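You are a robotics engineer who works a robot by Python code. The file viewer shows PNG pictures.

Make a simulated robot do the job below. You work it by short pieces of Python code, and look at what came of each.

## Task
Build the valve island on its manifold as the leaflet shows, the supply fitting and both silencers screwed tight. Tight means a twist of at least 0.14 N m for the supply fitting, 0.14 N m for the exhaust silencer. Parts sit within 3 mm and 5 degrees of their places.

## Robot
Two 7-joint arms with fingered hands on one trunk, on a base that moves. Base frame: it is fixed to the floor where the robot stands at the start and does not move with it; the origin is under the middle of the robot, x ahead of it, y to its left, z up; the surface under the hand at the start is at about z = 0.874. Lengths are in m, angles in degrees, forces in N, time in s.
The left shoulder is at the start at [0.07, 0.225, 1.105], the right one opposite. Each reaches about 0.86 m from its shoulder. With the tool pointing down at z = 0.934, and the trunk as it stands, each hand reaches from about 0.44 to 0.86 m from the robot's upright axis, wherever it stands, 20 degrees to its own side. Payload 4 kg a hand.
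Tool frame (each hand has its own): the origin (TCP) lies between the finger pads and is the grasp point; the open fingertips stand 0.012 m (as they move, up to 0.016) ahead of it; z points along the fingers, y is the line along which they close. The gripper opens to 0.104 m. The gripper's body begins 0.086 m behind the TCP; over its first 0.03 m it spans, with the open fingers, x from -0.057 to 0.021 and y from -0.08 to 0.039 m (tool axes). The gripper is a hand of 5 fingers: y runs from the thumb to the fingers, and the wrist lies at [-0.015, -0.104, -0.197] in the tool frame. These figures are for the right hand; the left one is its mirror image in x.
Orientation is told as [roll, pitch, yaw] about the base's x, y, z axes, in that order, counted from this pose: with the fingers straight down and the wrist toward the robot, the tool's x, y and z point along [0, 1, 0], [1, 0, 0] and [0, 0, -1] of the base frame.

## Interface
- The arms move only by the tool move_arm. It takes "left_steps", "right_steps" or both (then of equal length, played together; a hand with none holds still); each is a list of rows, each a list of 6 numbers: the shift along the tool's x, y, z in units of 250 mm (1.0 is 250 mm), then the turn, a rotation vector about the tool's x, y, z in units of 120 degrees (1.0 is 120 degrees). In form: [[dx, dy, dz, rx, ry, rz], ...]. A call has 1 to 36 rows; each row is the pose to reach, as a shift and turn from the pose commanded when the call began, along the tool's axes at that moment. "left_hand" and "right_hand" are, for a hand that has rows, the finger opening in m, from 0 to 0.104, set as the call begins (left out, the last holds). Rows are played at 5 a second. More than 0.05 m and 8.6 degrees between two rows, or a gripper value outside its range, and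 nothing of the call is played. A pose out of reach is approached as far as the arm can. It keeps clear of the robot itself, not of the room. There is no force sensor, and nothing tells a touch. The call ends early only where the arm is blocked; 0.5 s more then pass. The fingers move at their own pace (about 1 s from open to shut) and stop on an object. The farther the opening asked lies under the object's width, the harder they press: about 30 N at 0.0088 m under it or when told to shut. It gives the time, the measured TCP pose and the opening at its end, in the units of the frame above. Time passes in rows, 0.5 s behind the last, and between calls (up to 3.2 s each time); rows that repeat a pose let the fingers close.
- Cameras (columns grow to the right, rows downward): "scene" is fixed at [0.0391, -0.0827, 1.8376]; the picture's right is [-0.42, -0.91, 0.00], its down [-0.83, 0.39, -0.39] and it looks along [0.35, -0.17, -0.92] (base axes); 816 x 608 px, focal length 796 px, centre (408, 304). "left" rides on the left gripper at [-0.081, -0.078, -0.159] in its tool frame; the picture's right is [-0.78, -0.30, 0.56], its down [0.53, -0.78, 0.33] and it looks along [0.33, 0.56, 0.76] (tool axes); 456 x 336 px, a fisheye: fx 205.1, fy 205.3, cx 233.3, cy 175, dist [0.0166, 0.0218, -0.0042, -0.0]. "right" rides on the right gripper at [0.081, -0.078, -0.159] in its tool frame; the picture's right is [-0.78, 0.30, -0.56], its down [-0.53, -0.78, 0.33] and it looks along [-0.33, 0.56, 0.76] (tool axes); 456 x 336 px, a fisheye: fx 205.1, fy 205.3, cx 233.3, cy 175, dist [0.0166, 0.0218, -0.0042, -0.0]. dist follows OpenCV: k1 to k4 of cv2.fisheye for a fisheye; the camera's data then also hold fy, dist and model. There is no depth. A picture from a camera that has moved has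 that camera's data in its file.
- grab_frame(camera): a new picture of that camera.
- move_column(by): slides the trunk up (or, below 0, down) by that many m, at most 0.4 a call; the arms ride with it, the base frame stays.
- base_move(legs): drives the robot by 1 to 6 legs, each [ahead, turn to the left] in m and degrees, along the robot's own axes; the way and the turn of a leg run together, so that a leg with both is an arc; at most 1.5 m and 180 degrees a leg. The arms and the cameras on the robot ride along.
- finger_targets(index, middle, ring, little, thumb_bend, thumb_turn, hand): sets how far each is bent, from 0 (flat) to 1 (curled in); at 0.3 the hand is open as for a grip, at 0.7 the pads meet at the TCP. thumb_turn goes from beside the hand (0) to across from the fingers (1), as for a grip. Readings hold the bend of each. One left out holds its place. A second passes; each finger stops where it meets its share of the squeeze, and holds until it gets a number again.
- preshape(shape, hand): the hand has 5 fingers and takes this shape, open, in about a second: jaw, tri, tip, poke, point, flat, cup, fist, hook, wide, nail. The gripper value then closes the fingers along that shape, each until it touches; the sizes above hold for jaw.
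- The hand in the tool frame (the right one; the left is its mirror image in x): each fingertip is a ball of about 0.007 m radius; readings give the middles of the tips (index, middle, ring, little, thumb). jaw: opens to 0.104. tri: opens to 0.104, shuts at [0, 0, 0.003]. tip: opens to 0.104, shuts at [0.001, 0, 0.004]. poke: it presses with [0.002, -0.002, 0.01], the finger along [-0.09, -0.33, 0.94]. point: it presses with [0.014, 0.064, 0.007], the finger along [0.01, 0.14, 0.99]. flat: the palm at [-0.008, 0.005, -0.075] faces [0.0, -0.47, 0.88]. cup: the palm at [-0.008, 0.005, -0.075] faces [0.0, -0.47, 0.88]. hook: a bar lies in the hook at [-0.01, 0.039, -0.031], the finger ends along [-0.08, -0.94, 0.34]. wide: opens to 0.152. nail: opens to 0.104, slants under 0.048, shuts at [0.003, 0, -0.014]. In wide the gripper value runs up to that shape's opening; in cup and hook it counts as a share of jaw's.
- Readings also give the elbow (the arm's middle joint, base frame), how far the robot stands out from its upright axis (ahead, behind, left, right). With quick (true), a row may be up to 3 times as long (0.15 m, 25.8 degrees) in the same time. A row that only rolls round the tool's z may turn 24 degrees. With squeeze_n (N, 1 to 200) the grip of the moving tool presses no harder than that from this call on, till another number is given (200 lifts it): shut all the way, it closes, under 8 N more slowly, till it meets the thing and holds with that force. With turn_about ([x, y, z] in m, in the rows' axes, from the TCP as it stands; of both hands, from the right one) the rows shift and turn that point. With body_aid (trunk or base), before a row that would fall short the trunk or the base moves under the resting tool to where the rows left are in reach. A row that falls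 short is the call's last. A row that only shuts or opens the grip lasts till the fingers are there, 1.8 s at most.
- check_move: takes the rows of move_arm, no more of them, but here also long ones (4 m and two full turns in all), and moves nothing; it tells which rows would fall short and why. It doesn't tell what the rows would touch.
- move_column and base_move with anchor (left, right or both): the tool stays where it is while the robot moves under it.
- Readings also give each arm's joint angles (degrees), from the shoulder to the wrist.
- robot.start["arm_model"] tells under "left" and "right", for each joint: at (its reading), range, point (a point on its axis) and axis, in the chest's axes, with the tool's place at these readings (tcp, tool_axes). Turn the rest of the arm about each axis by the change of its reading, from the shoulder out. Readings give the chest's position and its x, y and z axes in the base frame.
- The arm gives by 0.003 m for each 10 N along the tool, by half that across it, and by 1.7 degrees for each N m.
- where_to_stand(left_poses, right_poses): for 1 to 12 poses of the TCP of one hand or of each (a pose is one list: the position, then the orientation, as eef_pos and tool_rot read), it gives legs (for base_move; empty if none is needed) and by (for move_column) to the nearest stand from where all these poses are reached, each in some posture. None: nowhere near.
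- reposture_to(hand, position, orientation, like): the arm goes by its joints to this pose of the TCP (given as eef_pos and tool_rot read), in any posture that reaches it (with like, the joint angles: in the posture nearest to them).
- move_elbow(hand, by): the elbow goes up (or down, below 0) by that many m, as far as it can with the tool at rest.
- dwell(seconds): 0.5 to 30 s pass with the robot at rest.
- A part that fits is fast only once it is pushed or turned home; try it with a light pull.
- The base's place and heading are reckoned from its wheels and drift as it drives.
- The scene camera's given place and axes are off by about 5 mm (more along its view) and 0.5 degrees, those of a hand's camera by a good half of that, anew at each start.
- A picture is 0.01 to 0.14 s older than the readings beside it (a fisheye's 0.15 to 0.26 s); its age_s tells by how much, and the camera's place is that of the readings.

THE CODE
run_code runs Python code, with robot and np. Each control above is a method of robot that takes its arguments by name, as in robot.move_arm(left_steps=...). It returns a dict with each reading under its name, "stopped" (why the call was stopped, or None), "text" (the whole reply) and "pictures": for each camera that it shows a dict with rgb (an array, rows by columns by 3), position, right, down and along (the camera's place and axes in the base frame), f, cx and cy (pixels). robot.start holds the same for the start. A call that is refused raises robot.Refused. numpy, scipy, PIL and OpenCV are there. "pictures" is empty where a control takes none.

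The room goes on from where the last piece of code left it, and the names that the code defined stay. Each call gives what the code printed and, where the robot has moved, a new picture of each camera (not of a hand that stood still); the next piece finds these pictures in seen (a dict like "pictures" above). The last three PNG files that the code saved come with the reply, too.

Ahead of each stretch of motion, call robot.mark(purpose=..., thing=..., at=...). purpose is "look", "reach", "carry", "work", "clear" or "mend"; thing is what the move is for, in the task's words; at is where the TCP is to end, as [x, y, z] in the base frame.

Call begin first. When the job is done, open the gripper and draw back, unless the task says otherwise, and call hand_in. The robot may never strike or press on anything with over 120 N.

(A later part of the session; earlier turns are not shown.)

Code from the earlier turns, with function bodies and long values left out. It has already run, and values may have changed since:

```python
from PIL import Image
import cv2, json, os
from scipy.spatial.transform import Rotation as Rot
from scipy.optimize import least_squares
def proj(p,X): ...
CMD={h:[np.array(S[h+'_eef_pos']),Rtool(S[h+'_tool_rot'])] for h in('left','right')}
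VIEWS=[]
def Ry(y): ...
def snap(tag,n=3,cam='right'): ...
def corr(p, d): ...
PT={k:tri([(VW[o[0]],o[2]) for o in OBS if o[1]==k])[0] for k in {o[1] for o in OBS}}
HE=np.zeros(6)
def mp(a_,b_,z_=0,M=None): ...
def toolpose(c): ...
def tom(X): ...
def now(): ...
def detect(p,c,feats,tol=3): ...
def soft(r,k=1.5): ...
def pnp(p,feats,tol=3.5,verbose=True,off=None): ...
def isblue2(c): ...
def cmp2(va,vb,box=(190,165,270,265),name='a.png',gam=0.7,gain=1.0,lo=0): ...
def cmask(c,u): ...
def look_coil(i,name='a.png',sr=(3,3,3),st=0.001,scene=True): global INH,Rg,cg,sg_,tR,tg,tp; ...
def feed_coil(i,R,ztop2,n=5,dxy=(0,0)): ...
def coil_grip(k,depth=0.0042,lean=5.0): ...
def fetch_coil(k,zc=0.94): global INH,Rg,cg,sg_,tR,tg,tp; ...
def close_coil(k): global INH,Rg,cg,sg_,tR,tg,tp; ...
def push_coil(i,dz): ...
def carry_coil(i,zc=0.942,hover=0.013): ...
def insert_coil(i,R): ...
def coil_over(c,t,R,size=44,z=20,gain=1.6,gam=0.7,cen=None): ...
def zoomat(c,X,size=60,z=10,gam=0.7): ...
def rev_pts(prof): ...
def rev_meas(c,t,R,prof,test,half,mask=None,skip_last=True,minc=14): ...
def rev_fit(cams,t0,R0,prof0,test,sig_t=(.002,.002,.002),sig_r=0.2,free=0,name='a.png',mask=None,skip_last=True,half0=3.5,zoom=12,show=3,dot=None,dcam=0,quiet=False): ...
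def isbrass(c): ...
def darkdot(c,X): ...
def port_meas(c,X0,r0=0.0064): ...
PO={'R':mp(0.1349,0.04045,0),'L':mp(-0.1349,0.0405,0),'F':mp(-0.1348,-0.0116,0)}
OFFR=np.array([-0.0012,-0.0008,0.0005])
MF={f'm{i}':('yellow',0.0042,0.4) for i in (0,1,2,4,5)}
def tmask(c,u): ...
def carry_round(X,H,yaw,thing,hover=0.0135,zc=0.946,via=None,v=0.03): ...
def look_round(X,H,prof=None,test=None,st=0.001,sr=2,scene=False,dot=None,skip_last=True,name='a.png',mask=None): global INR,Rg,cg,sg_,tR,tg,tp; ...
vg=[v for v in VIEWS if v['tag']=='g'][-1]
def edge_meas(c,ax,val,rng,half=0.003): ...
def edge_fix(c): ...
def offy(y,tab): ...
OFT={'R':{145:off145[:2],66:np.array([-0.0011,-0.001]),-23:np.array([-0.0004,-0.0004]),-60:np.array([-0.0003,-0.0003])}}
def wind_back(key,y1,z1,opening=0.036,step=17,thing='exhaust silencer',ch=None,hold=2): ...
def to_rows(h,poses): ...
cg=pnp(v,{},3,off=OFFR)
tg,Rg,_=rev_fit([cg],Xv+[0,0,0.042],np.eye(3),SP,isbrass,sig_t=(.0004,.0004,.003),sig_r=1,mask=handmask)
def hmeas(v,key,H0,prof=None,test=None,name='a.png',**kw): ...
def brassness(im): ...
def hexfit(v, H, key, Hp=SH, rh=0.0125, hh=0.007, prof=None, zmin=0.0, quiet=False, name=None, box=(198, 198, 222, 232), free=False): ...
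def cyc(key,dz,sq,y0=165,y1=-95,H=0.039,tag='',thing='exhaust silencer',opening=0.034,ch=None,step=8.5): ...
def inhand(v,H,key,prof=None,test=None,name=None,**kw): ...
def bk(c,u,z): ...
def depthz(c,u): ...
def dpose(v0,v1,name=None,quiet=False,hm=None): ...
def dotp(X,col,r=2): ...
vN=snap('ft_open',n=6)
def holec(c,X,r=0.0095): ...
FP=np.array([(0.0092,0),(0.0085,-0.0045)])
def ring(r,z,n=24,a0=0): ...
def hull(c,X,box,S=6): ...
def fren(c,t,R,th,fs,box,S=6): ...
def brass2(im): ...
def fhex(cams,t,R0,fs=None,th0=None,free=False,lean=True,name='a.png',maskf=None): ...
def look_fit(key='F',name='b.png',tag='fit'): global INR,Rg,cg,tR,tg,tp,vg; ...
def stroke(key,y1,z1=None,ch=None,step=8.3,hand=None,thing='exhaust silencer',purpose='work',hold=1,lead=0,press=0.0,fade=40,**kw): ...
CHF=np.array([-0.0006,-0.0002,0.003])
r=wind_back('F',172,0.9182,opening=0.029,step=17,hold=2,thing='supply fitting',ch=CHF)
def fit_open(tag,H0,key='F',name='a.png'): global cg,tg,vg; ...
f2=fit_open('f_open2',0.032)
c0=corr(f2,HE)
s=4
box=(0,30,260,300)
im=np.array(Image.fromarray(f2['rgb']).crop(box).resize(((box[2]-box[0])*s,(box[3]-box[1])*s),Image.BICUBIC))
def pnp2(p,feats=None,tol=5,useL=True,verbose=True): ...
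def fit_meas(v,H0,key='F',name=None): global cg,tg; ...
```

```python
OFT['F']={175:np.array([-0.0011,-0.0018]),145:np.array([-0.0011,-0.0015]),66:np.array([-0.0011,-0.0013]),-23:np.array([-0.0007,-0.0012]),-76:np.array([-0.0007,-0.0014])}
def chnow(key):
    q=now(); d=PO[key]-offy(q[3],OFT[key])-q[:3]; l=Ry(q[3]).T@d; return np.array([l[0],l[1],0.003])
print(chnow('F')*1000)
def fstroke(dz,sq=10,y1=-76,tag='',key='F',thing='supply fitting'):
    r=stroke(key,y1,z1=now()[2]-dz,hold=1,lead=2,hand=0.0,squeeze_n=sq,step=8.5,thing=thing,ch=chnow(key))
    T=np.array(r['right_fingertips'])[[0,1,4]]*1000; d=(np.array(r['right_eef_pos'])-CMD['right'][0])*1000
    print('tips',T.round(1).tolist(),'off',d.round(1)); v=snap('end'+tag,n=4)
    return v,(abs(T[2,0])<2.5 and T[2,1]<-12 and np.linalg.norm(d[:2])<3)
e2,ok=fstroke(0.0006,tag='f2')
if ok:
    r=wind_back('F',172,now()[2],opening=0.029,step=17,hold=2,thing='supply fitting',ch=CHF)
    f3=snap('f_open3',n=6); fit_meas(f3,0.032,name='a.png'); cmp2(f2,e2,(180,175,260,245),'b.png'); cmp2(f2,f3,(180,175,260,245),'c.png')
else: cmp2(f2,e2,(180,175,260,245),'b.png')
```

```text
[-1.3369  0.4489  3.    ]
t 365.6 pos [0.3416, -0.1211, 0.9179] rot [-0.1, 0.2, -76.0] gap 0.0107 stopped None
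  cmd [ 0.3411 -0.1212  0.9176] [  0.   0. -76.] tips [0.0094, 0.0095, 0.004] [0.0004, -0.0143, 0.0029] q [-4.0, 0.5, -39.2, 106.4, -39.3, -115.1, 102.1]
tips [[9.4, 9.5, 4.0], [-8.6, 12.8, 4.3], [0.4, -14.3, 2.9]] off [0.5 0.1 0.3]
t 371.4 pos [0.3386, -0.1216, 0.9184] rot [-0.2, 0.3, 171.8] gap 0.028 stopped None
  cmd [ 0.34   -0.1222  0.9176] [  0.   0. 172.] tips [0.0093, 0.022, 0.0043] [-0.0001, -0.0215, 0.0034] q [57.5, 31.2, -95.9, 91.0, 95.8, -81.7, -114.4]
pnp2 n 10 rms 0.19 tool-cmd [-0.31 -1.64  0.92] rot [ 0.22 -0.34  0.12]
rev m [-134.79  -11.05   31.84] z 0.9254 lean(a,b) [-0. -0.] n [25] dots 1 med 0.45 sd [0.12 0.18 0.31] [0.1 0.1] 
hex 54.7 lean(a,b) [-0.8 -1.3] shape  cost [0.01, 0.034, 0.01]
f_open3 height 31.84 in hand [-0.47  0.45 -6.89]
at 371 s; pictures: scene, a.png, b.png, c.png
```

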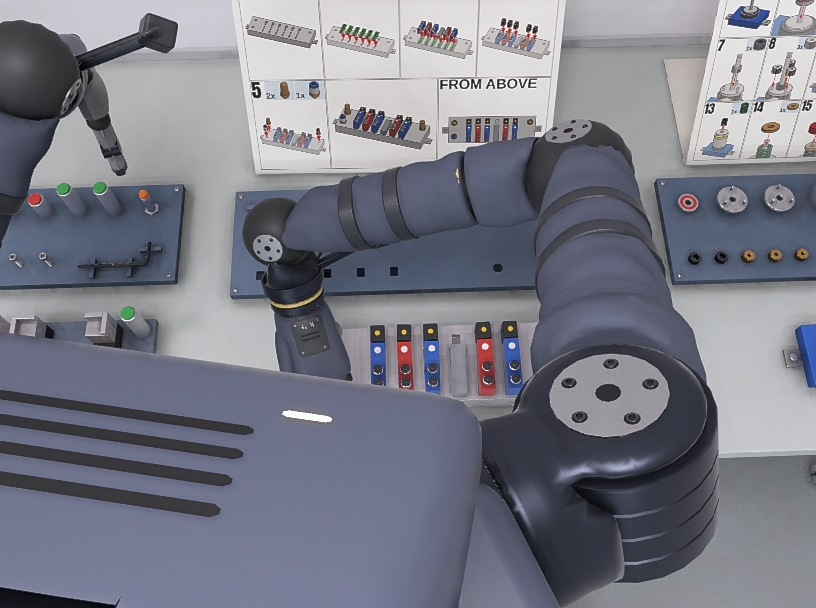

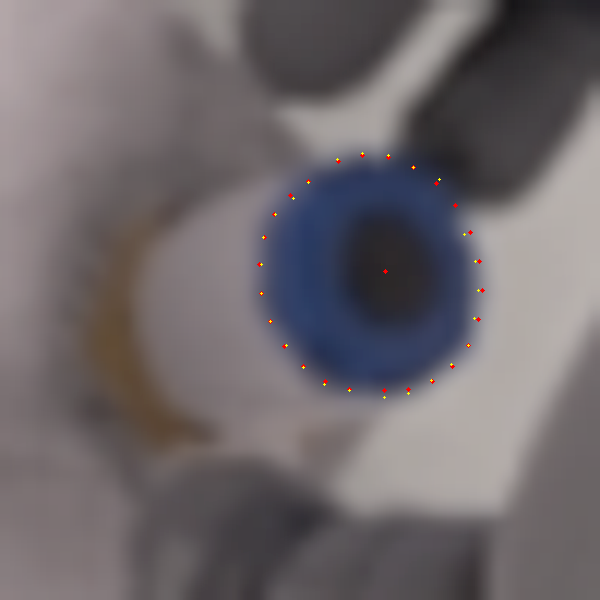

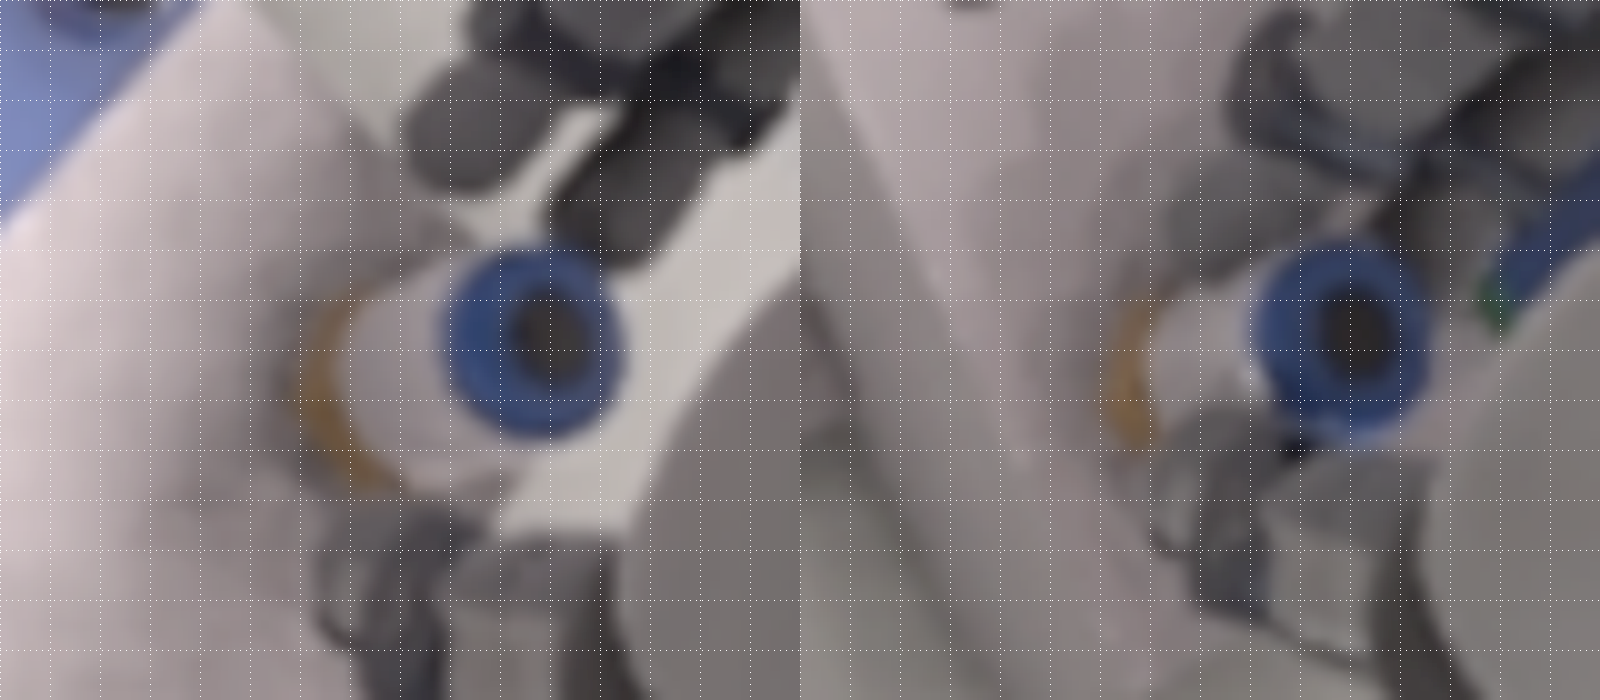

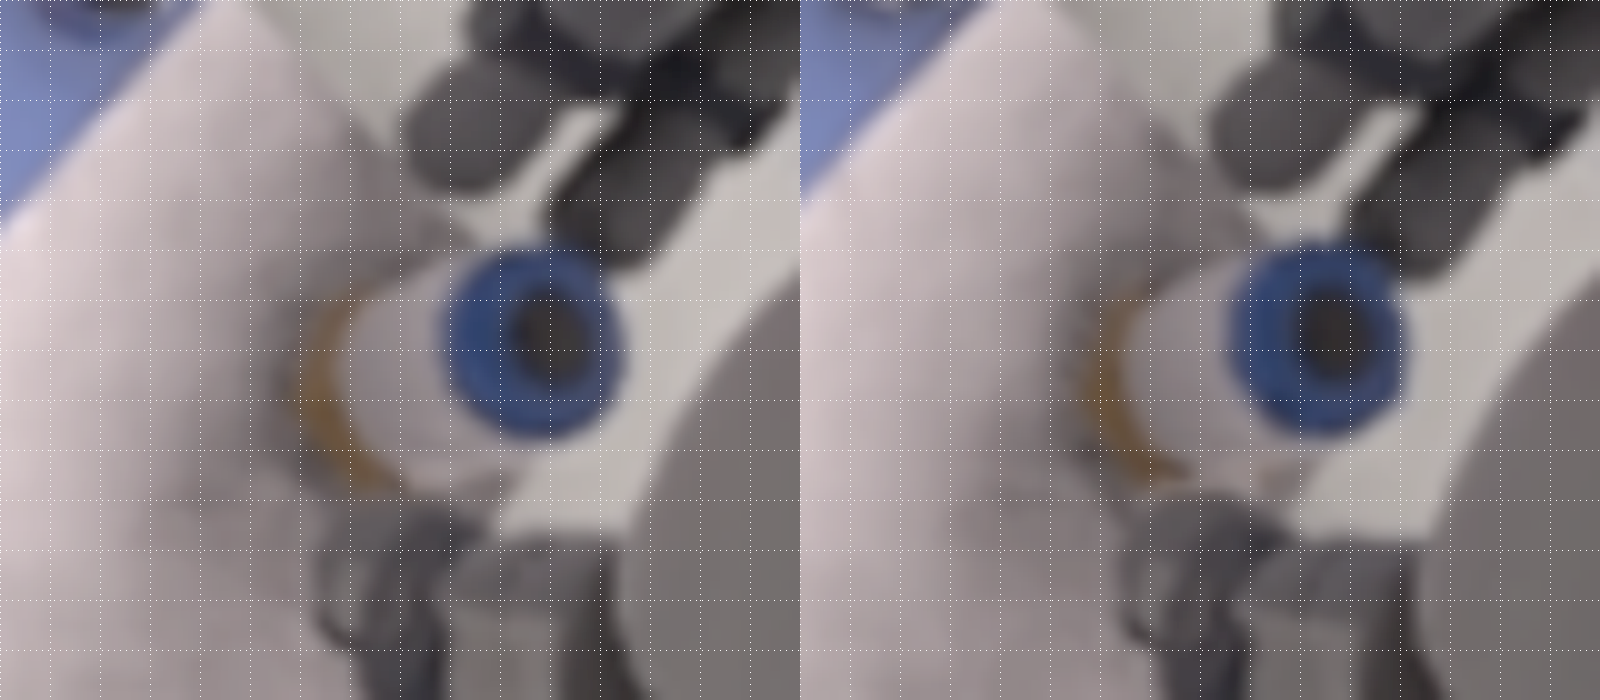

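```python
e3,ok=fstroke(0.0007,tag='f3')
if ok:
    r=wind_back('F',172,now()[2]-0.0003,opening=0.029,step=17,hold=2,thing='supply fitting',ch=CHF)
    f4=snap('f_open4',n=6); fit_meas(f4,0.031,name=None); cmp2(f3,e3,(180,175,260,245),'b.png'); cmp2(f3,f4,(180,175,260,245),'c.png')
else: cmp2(f3,e3,(180,175,260,245),'b.png')
```

```text
t 379.4 pos [0.3407, -0.1223, 0.9176] rot [0.1, 0.1, -76.3] gap 0.0099 stopped None
  cmd [ 0.3405 -0.1221  0.9169] [  0.   0. -76.] tips [0.0093, 0.0101, 0.0043] [0.0014, -0.0153, 0.003] q [-4.1, 0.9, -39.3, 106.8, -39.0, -115.2, 102.7]
tips [[9.3, 10.1, 4.3], [-9.0, 11.0, 4.3], [1.4, -15.3, 3.0]] off [ 0.2 -0.2  0.7]
t 384.6 pos [0.34, -0.1215, 0.9167] rot [-0.1, 0.0, 172.0] gap 0.0282 stopped None
  cmd [ 0.34   -0.1222  0.9166] [  0.   0. 172.] tips [0.0097, 0.0211, 0.0039] [-0.0001, -0.0225, 0.0027] q [58.7, 30.9, -97.7, 90.5, 97.1, -81.0, -114.9]
pnp2 n 10 rms 0.18 tool-cmd [-1.26 -2.28  0.31] rot [ 0.05  0.09 -0.37]
rev m [-134.79  -11.05   30.81] z 0.9244 lean(a,b) [-0. -0.] n [25] dots 1 med 0.44 sd [0.12 0.18 0.31] [0.1 0.1] 
hex 47.2 lean(a,b) [-0.6 -1.2] shape  cost [0.016, 0.016, 0.016]
f_open4 height 30.81 in hand [-1.21 -0.34 -7.47]
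at 385 s; pictures: scene, b.png, c.png
```

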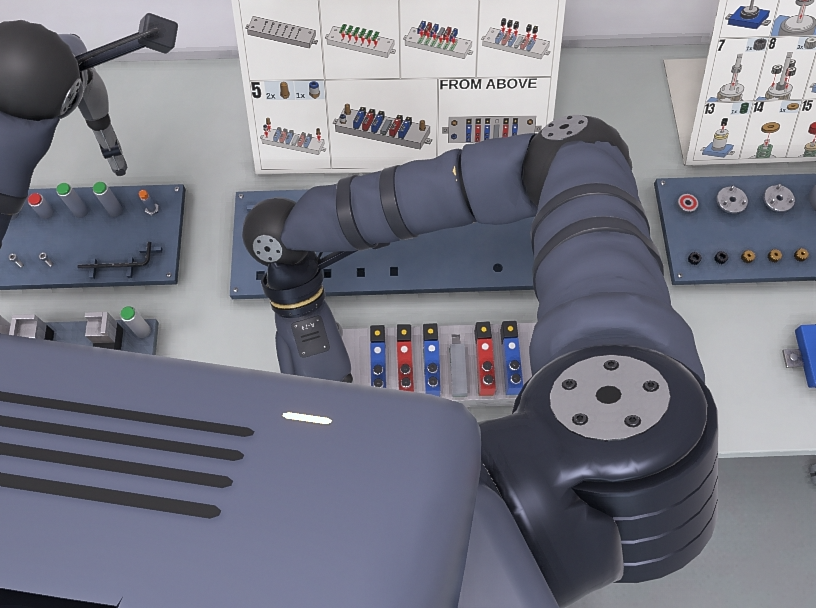

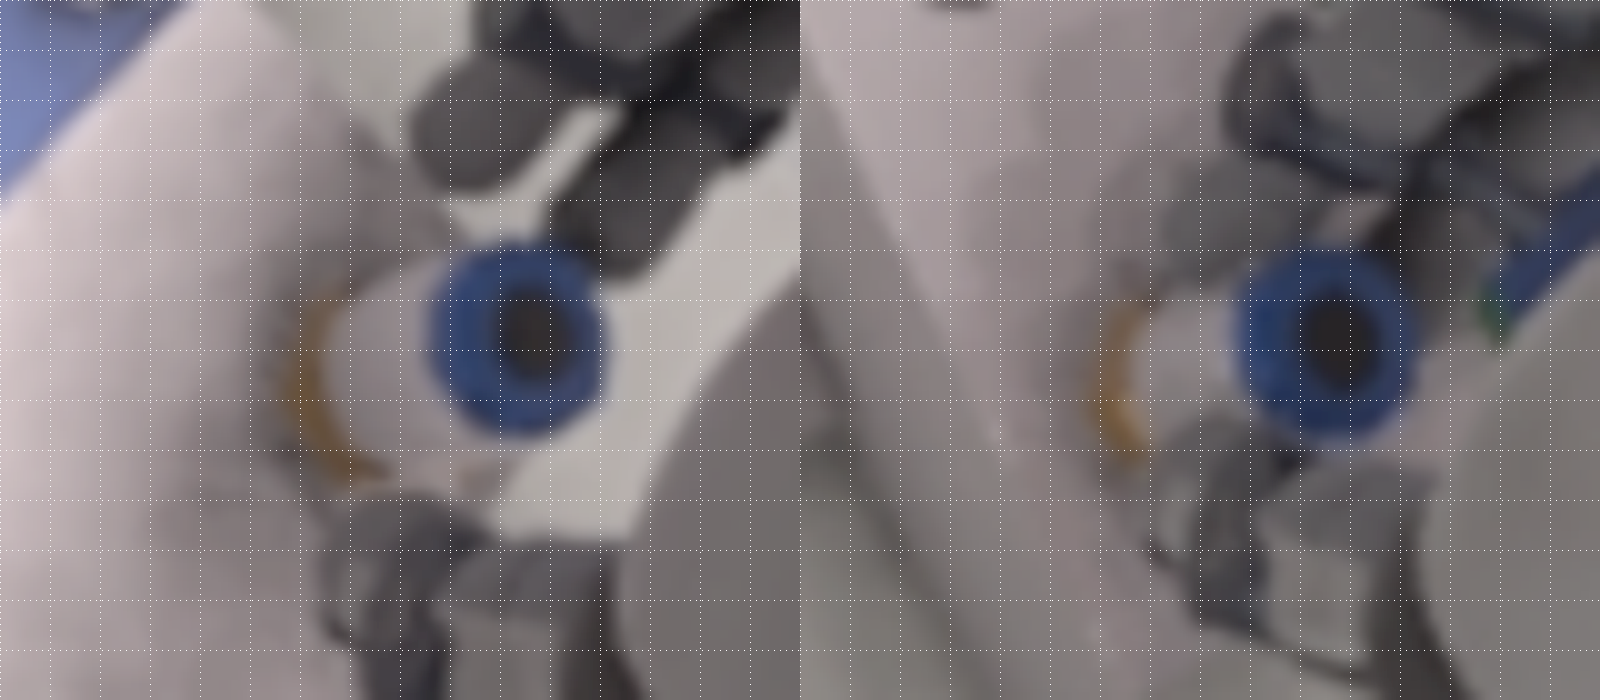

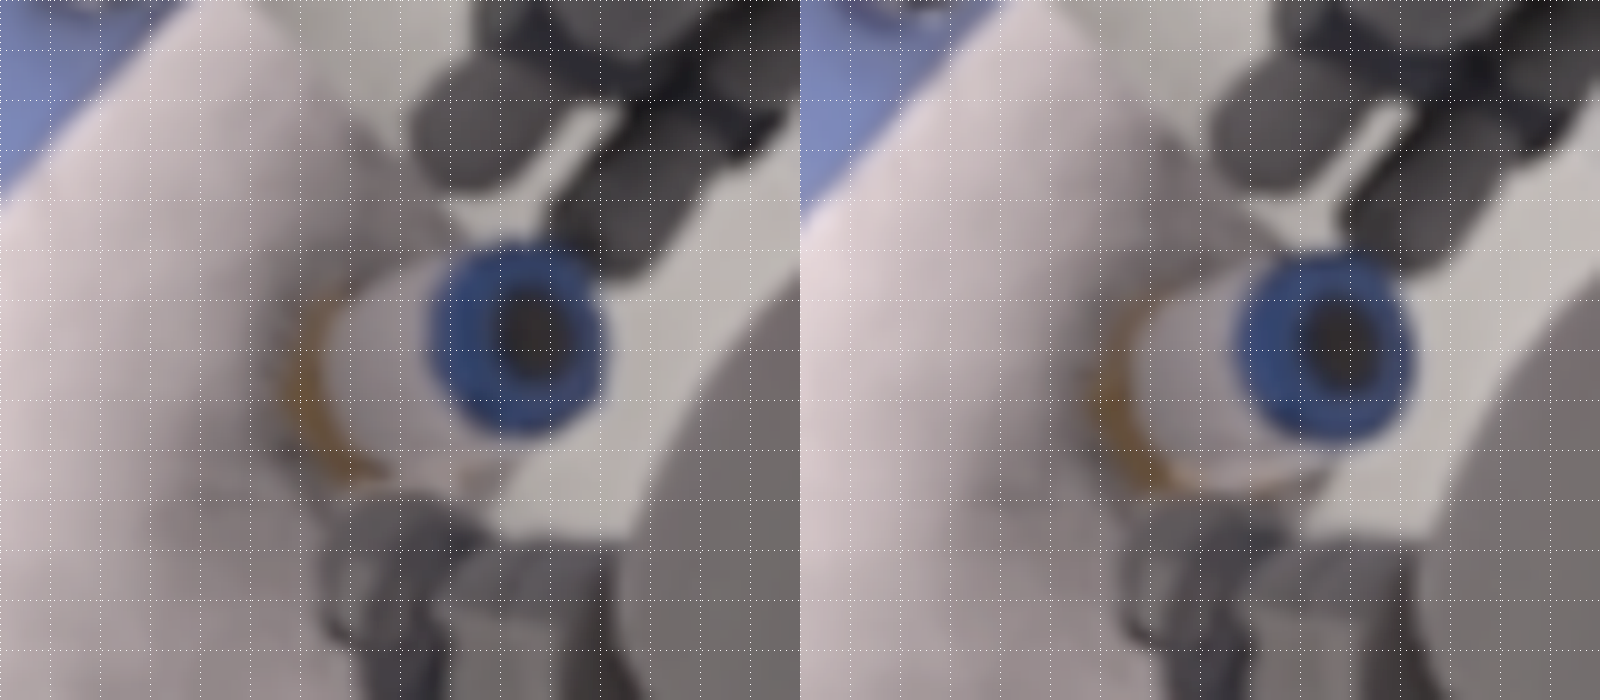

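```python
e4,ok=fstroke(0.0006,tag='f4')
if ok:
    r=wind_back('F',172,0.9163,opening=0.029,step=17,hold=2,thing='supply fitting',ch=CHF)
    f5=snap('f_open5',n=6); fit_meas(f5,0.030,name=None); cmp2(f4,e4,(180,175,260,245),'b.png'); cmp2(f4,f5,(180,175,260,245),'c.png')
else: cmp2(f4,e4,(180,175,260,245),'b.png')
```

```text
t 392.7 pos [0.3406, -0.1221, 0.9165] rot [-0.2, 0.0, -76.1] gap 0.0116 stopped None
  cmd [ 0.3405 -0.1221  0.916 ] [  0.   0. -76.] tips [0.0096, 0.011, 0.0042] [-0.0002, -0.0164, 0.0025] q [-3.9, 1.0, -39.4, 106.3, -38.8, -115.2, 102.5]
tips [[9.6, 11.0, 4.2], [-8.1, 11.5, 4.6], [-0.2, -16.4, 2.5]] off [ 0.1 -0.   0.5]
t 397.9 pos [0.3396, -0.1207, 0.9167] rot [-0.2, -0.1, 172.1] gap 0.0276 stopped None
  cmd [ 0.34   -0.1222  0.9163] [  0.   0. 172.] tips [0.0091, 0.0204, 0.0038] [-0.0003, -0.0233, 0.0038] q [58.6, 30.9, -97.6, 90.5, 97.1, -81.0, -115.0]
pnp2 n 10 rms 0.19 tool-cmd [-1.23 -2.1   0.18] rot [ 0.05  0.19 -0.17]
rev m [-134.7   -11.11   29.78] z 0.9233 lean(a,b) [-0. -0.] n [24] dots 1 med 0.37 sd [0.12 0.18 0.31] [0.1 0.1] 
hex 48.2 lean(a,b) [-0.7 -1.4] shape  cost [0.013, 0.013, 0.013]
f_open5 height 29.78 in hand [-0.95 -0.25 -6.87]
at 398 s; pictures: scene, b.png, c.png
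```

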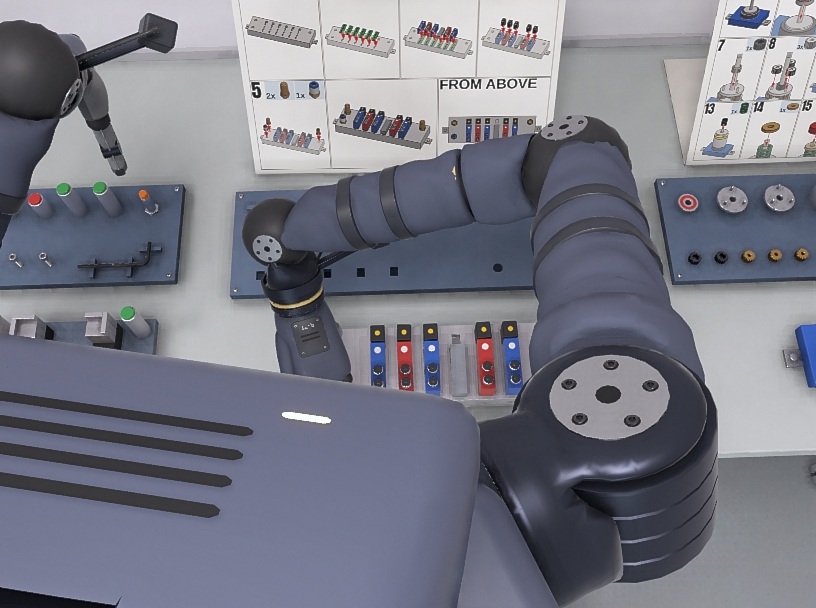

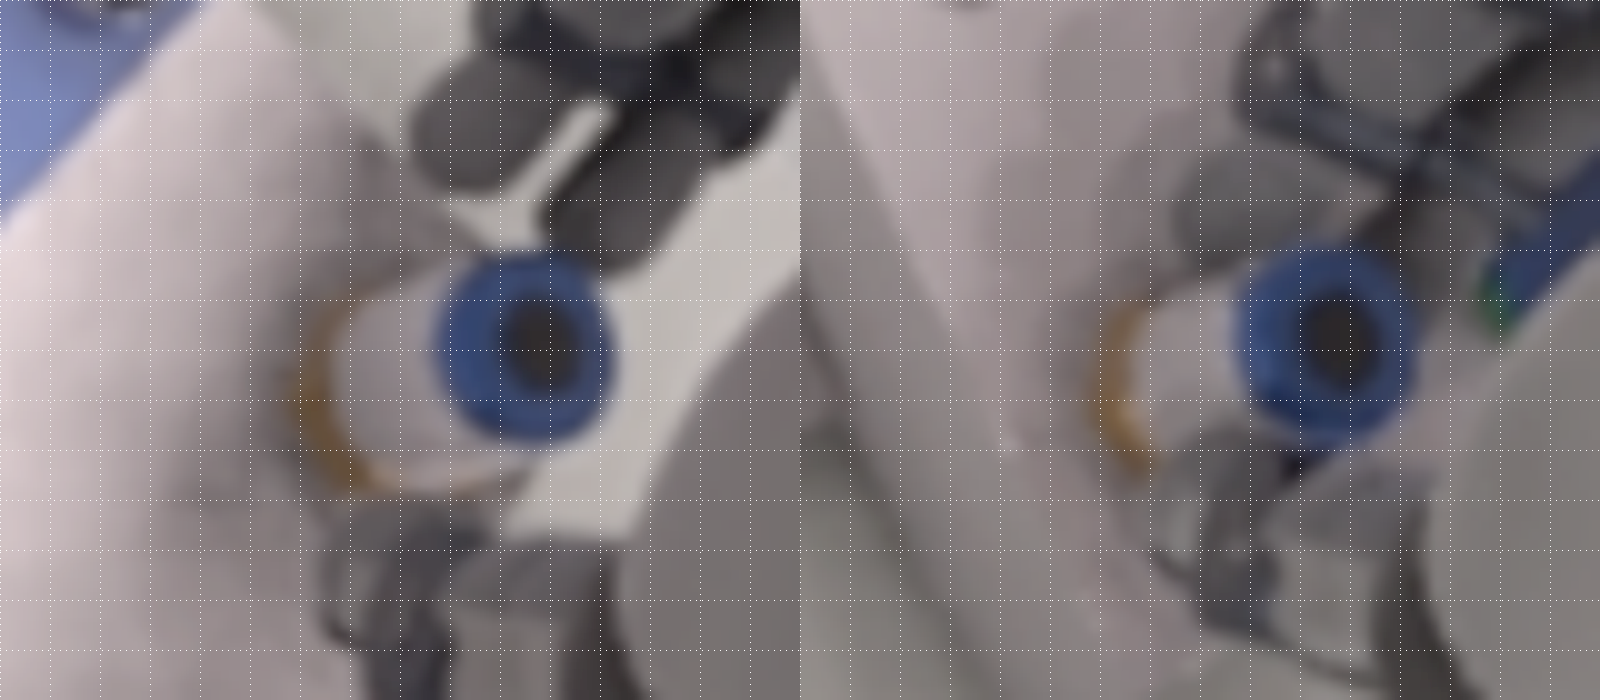

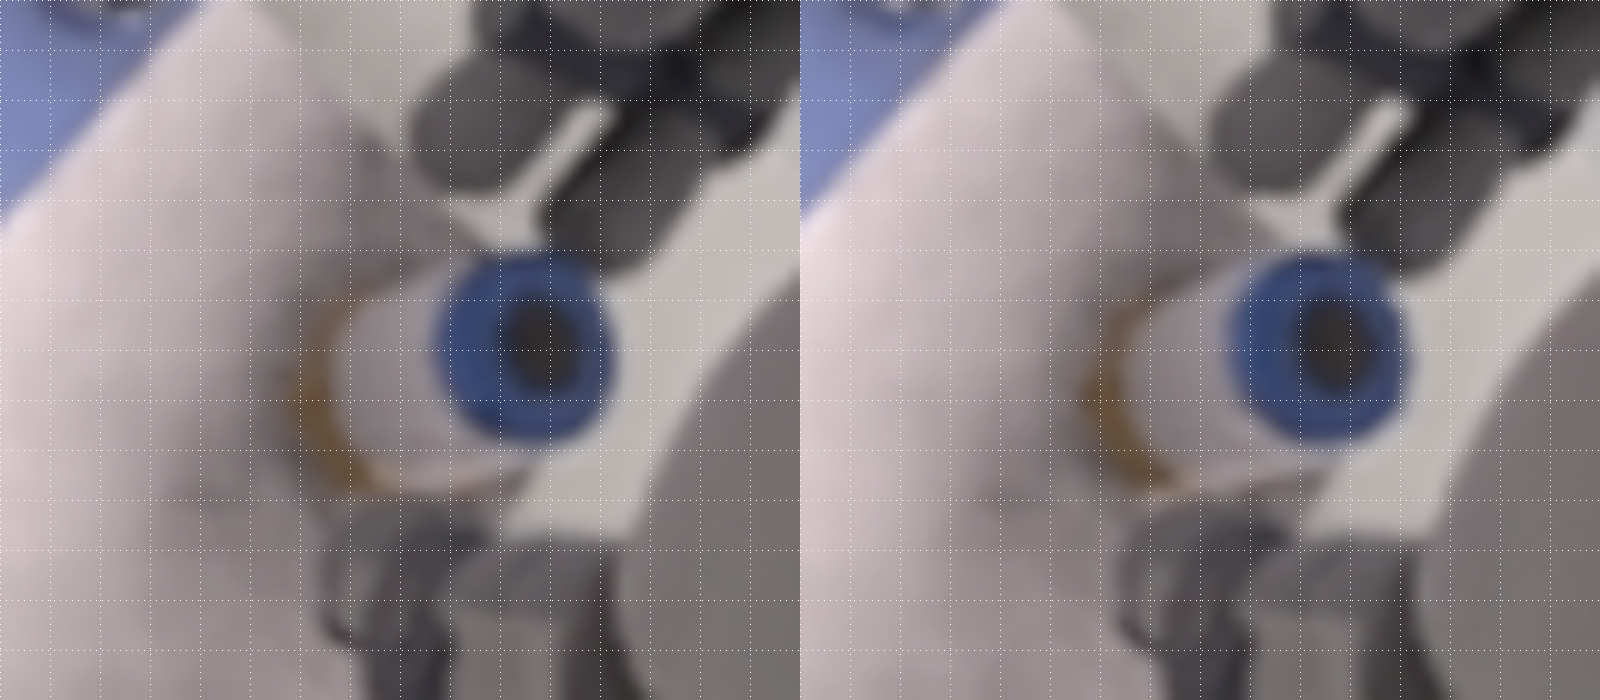

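```python
CHN=chnow('F')
def fchunk(y1,dz=0.0,sq=None,tag='c',close=False,step=8.3):
    global vg
    kw={} if sq is None else dict(squeeze_n=sq)
    r=stroke('F',y1,z1=now()[2]-dz,hold=1,lead=2 if close else 0,hand=0.0,step=step,thing='supply fitting',ch=CHN,**kw)
    T=np.array(r['right_fingertips'])[[0,1,4]]*1000; d=(np.array(r['right_eef_pos'])-CMD['right'][0])*1000
    print('tips',T.round(1).tolist(),'off',d.round(1)); vg=snap(tag,n=6); th=fit_meas(vg,0.0293); print('hex in hand',round((th-y1)%60,1))
    return vg
print('before',(48.2-172)%60)
g1=fchunk(80,0.0003,sq=14,tag='g1',close=True); cmp2(f5,g1,(180,175,260,245),'b.png')
```

```text
before 56.2
t 402.0 pos [0.3399, -0.12, 0.9159] rot [0.1, -0.2, 79.9] gap 0.0136 stopped None
  cmd [ 0.3397 -0.1218  0.916 ] [ 0.  0. 80.] tips [0.0085, 0.0102, 0.0044] [0.0001, -0.0157, 0.0021] q [42.5, 54.4, -88.8, 113.1, 62.5, -32.8, -22.8]
tips [[8.5, 10.2, 4.4], [-10.3, 10.9, 4.1], [0.1, -15.7, 2.1]] off [ 0.2  1.8 -0.1]
pnp2 n 4 rms 0.28 tool-cmd [-1.31 -0.23  0.35] rot [0.   0.15 0.2 ]
rev m [-134.7   -11.06   31.37] z 0.9249 lean(a,b) [-0.  0.] n [20] dots 1 med 0.36 sd [0.18 0.13 0.31] [0.1 0.1] 
hex 21.5 lean(a,b) [-0.6  0.5] shape  cost [0.012, 0.012, 0.012]
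g1 height 31.37 in hand [-1.01 -1.26 -8.59]
hex in hand 1.5
at 402 s; pictures: scene, right, b.png
```

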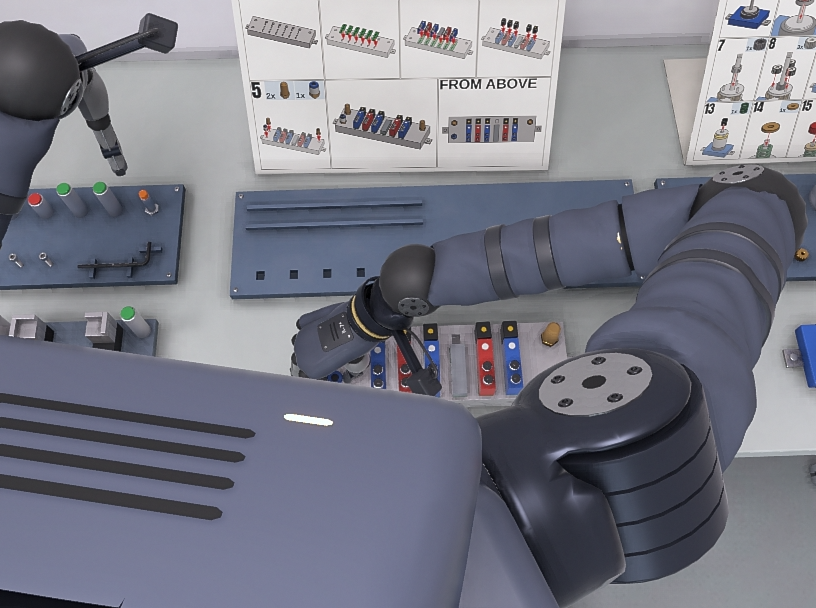

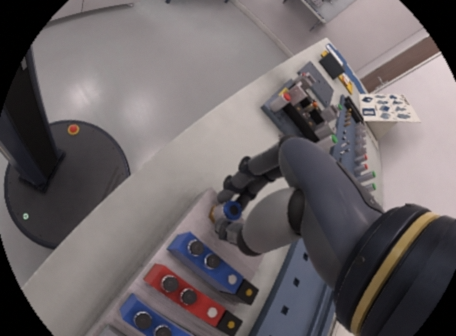

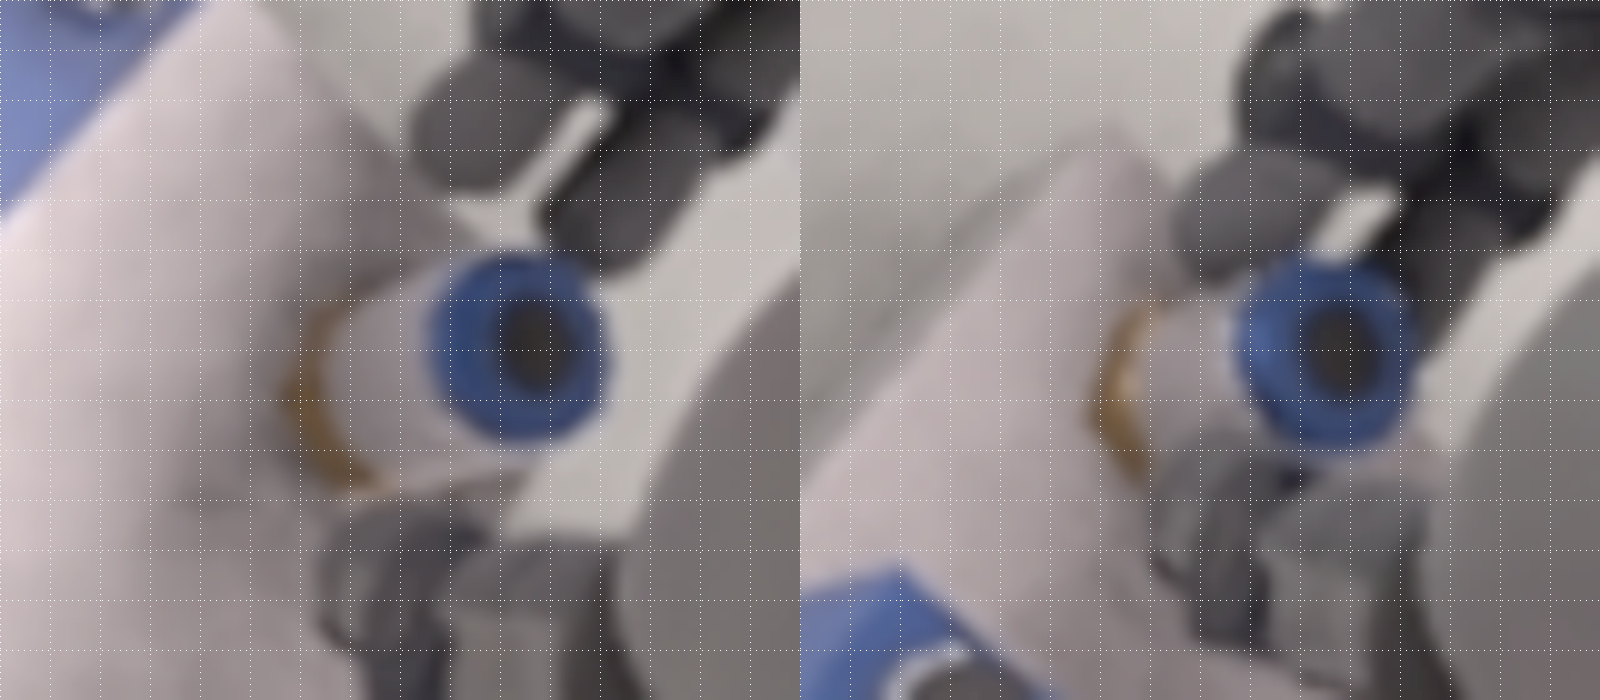

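```python
g2=fchunk(30,0.0002,tag='g2'); cmp2(g1,g2,(180,175,260,245),'b.png')
```

```text
t 403.9 pos [0.3401, -0.1198, 0.9154] rot [0.2, -0.2, 29.9] gap 0.012 stopped None
  cmd [ 0.34   -0.1215  0.9158] [ 0.  0. 30.] tips [0.0087, 0.0092, 0.0037] [-0.0028, -0.0149, 0.0027] q [10.5, 48.7, -63.0, 123.2, 4.4, -53.8, 45.7]
tips [[8.7, 9.2, 3.7], [-8.6, 12.1, 4.0], [-2.8, -14.9, 2.7]] off [ 0.1  1.7 -0.4]
pnp2 n 6 rms 0.4 tool-cmd [-0.16  0.82  0.4 ] rot [-0.06 -0.05  0.81]
rev m [-135.47  -11.19   31.59] z 0.9252 lean(a,b) [0. 0.] n [21] dots 1 med 0.87 sd [0.1  0.2  0.32] [0.1 0.1] 
hex 53.6 lean(a,b) [0.8 0.9] shape  cost [0.016, 0.016, 0.016]
g2 height 31.59 in hand [-1.47 -1.36 -8.96]
hex in hand 23.6
at 404 s; pictures: scene, right, b.png
```

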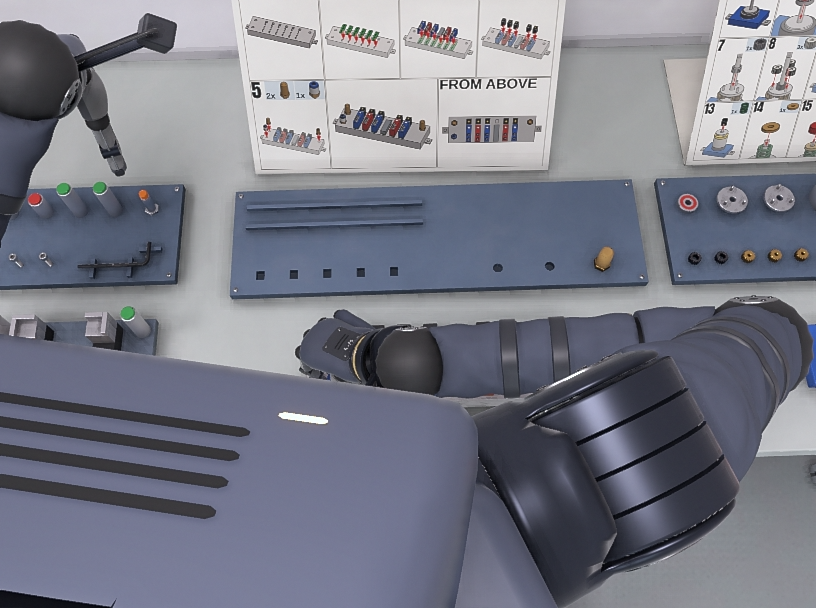

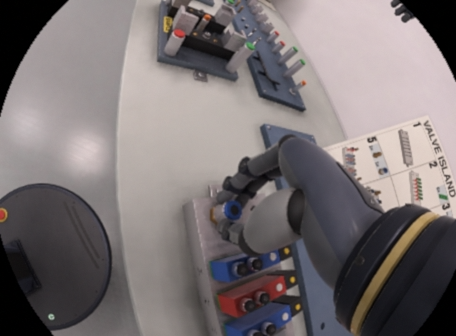

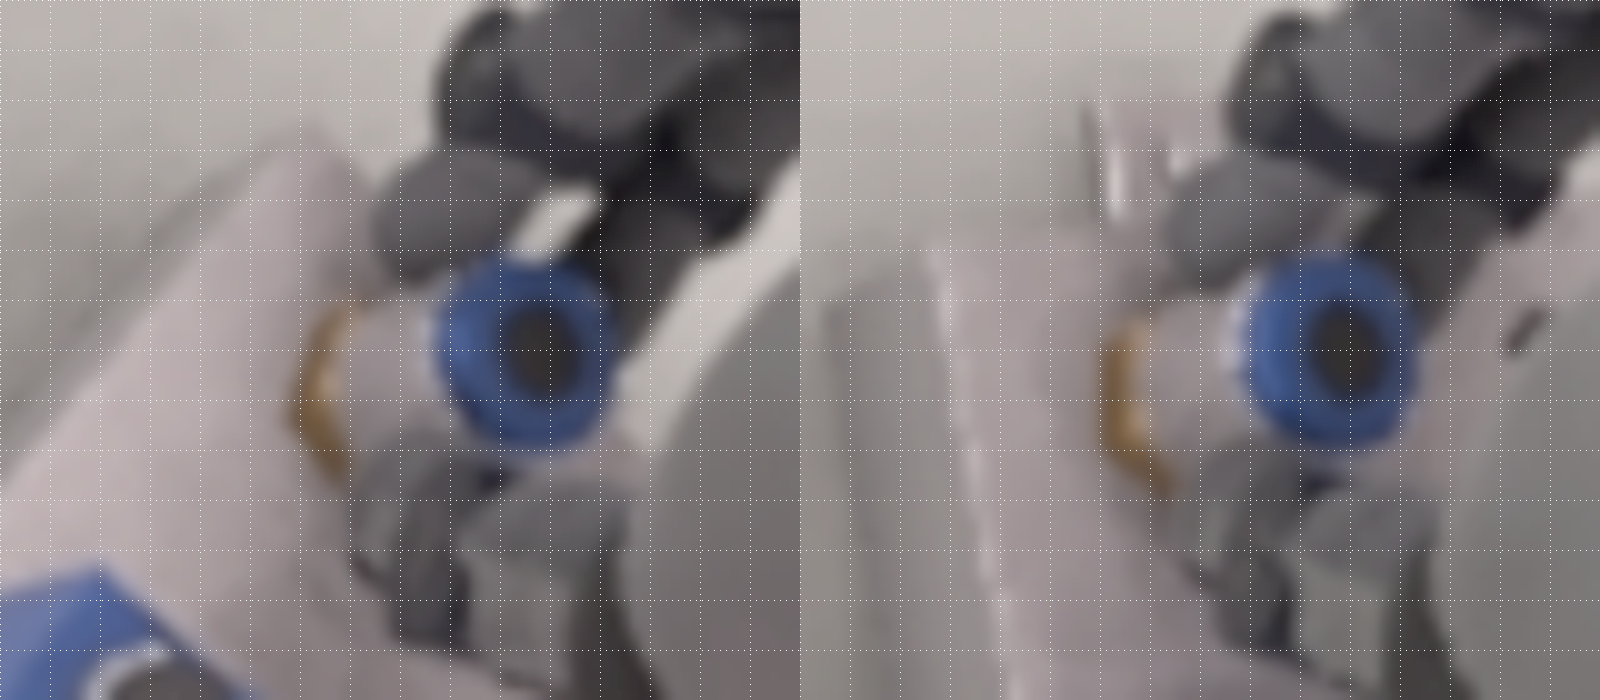

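```python
g3=fchunk(8,0.0,sq=22,tag='g3',step=6); cmp2(g2,g3,(180,175,260,245),'b.png')
```

```text
t 405.4 pos [0.3389, -0.121, 0.9159] rot [0.1, -0.2, 8.2] gap 0.0103 stopped None
  cmd [ 0.3401 -0.1216  0.9158] [0. 0. 8.] tips [0.0087, 0.0092, 0.0037] [-0.0043, -0.0137, 0.0023] q [3.2, 40.6, -58.3, 124.1, -9.3, -69.7, 62.1]
tips [[8.7, 9.2, 3.7], [-12.2, 10.0, 3.2], [-4.3, -13.7, 2.3]] off [-1.2  0.6  0.1]
pnp2 n 6 rms 0.17 tool-cmd [-1.38 -0.25  0.14] rot [ 0.11 -0.09  0.33]
rev m [-135.07  -10.99   30.08] z 0.9237 lean(a,b) [ 0. -0.] n [22] dots 1 med 0.53 sd [0.1  0.19 0.31] [0.1 0.1] 
hex 41.8 lean(a,b) [0.5 2.1] shape  cost [0.026, 0.026, 0.026]
g3 height 30.08 in hand [-1.39  0.49 -7.72]
hex in hand 33.8
at 405 s; pictures: scene, right, b.png
```

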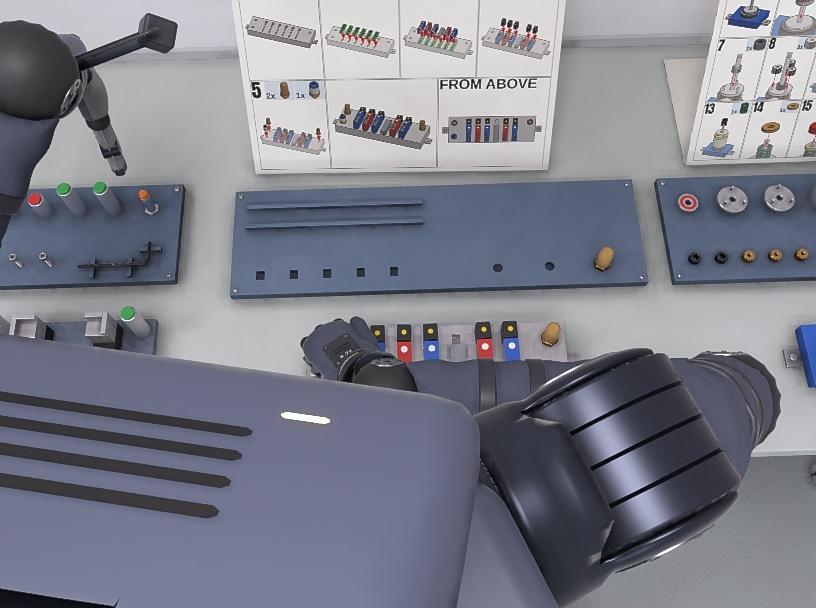

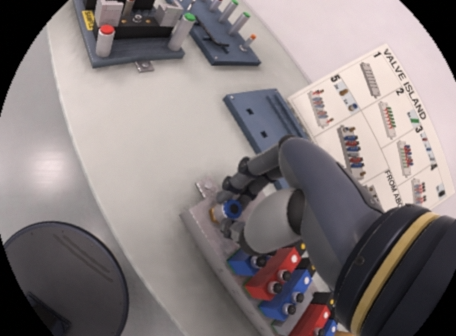

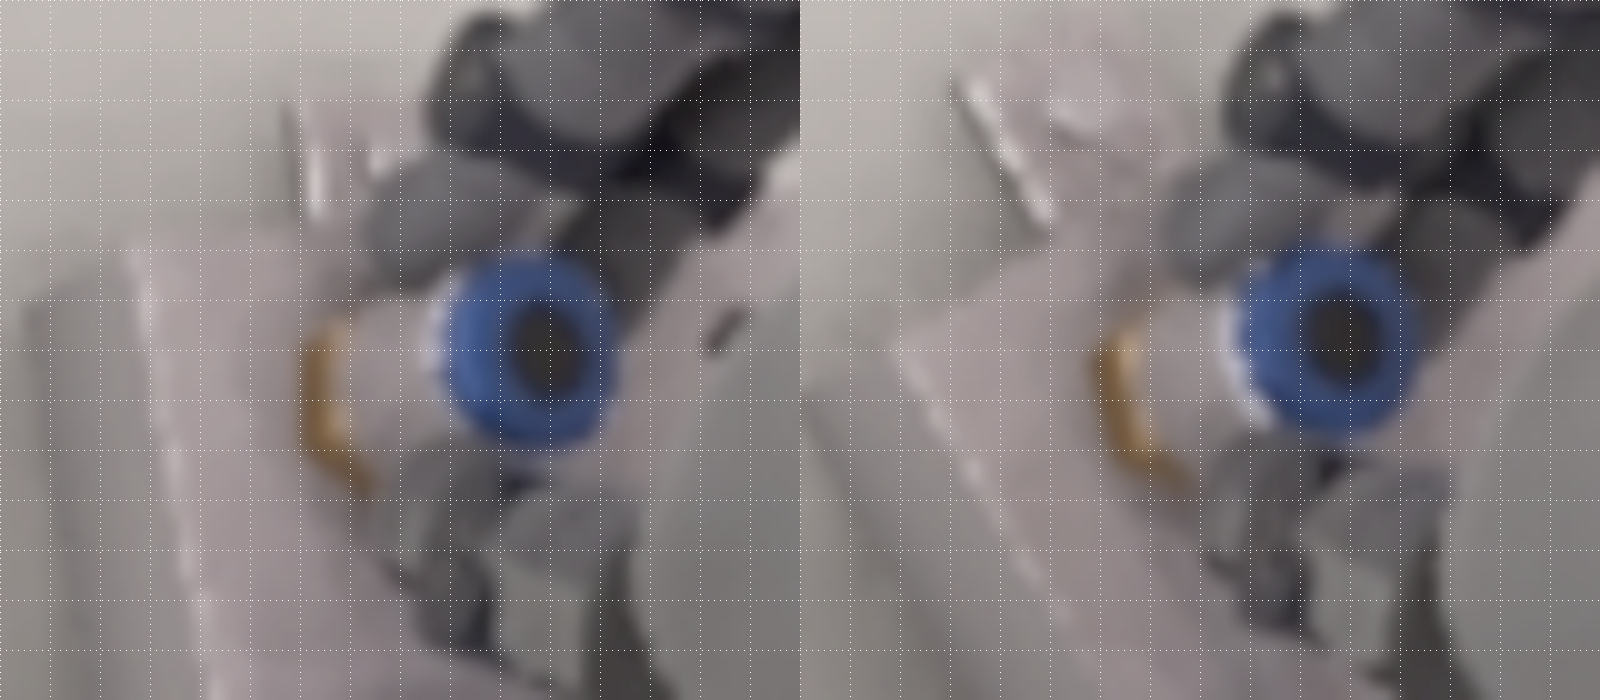

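```python
g4=fchunk(-12,0.0,sq=22,tag='g4',step=6); cmp2(g3,g4,(180,175,260,245),'b.png')
```

```text
t 407.1 pos [0.3439, -0.122, 0.9175] rot [0.0, -0.3, -11.7] gap 0.0098 stopped None
  cmd [ 0.3403 -0.1216  0.9158] [  0.   0. -12.] tips [0.0088, 0.0062, 0.0033] [0.0133, 0.0011, -0.0036] q [-0.9, 31.1, -54.5, 122.2, -18.7, -83.5, 72.5]
tips [[8.8, 6.2, 3.3], [-9.9, 7.9, 2.5], [13.3, 1.1, -3.6]] off [ 3.6 -0.4  1.7]
pnp2 n 1 rms 0.2 tool-cmd [ 0.3  -1.    0.84] rot [-0.56  0.09  0.52]
rev m [-135.53  -10.53   32.57] z 0.9261 lean(a,b) [ 0. -0.] n [24] dots 1 med 0.83 sd [0.14 0.17 0.31] [0.1 0.1] 
hex 37.1 lean(a,b) [0.8 1. ] shape  cost [0.053, 0.053, 0.053]
g4 height 32.57 in hand [-0.42 -0.46 -9.49]
hex in hand 49.1
at 407 s; pictures: scene, right, b.png
```

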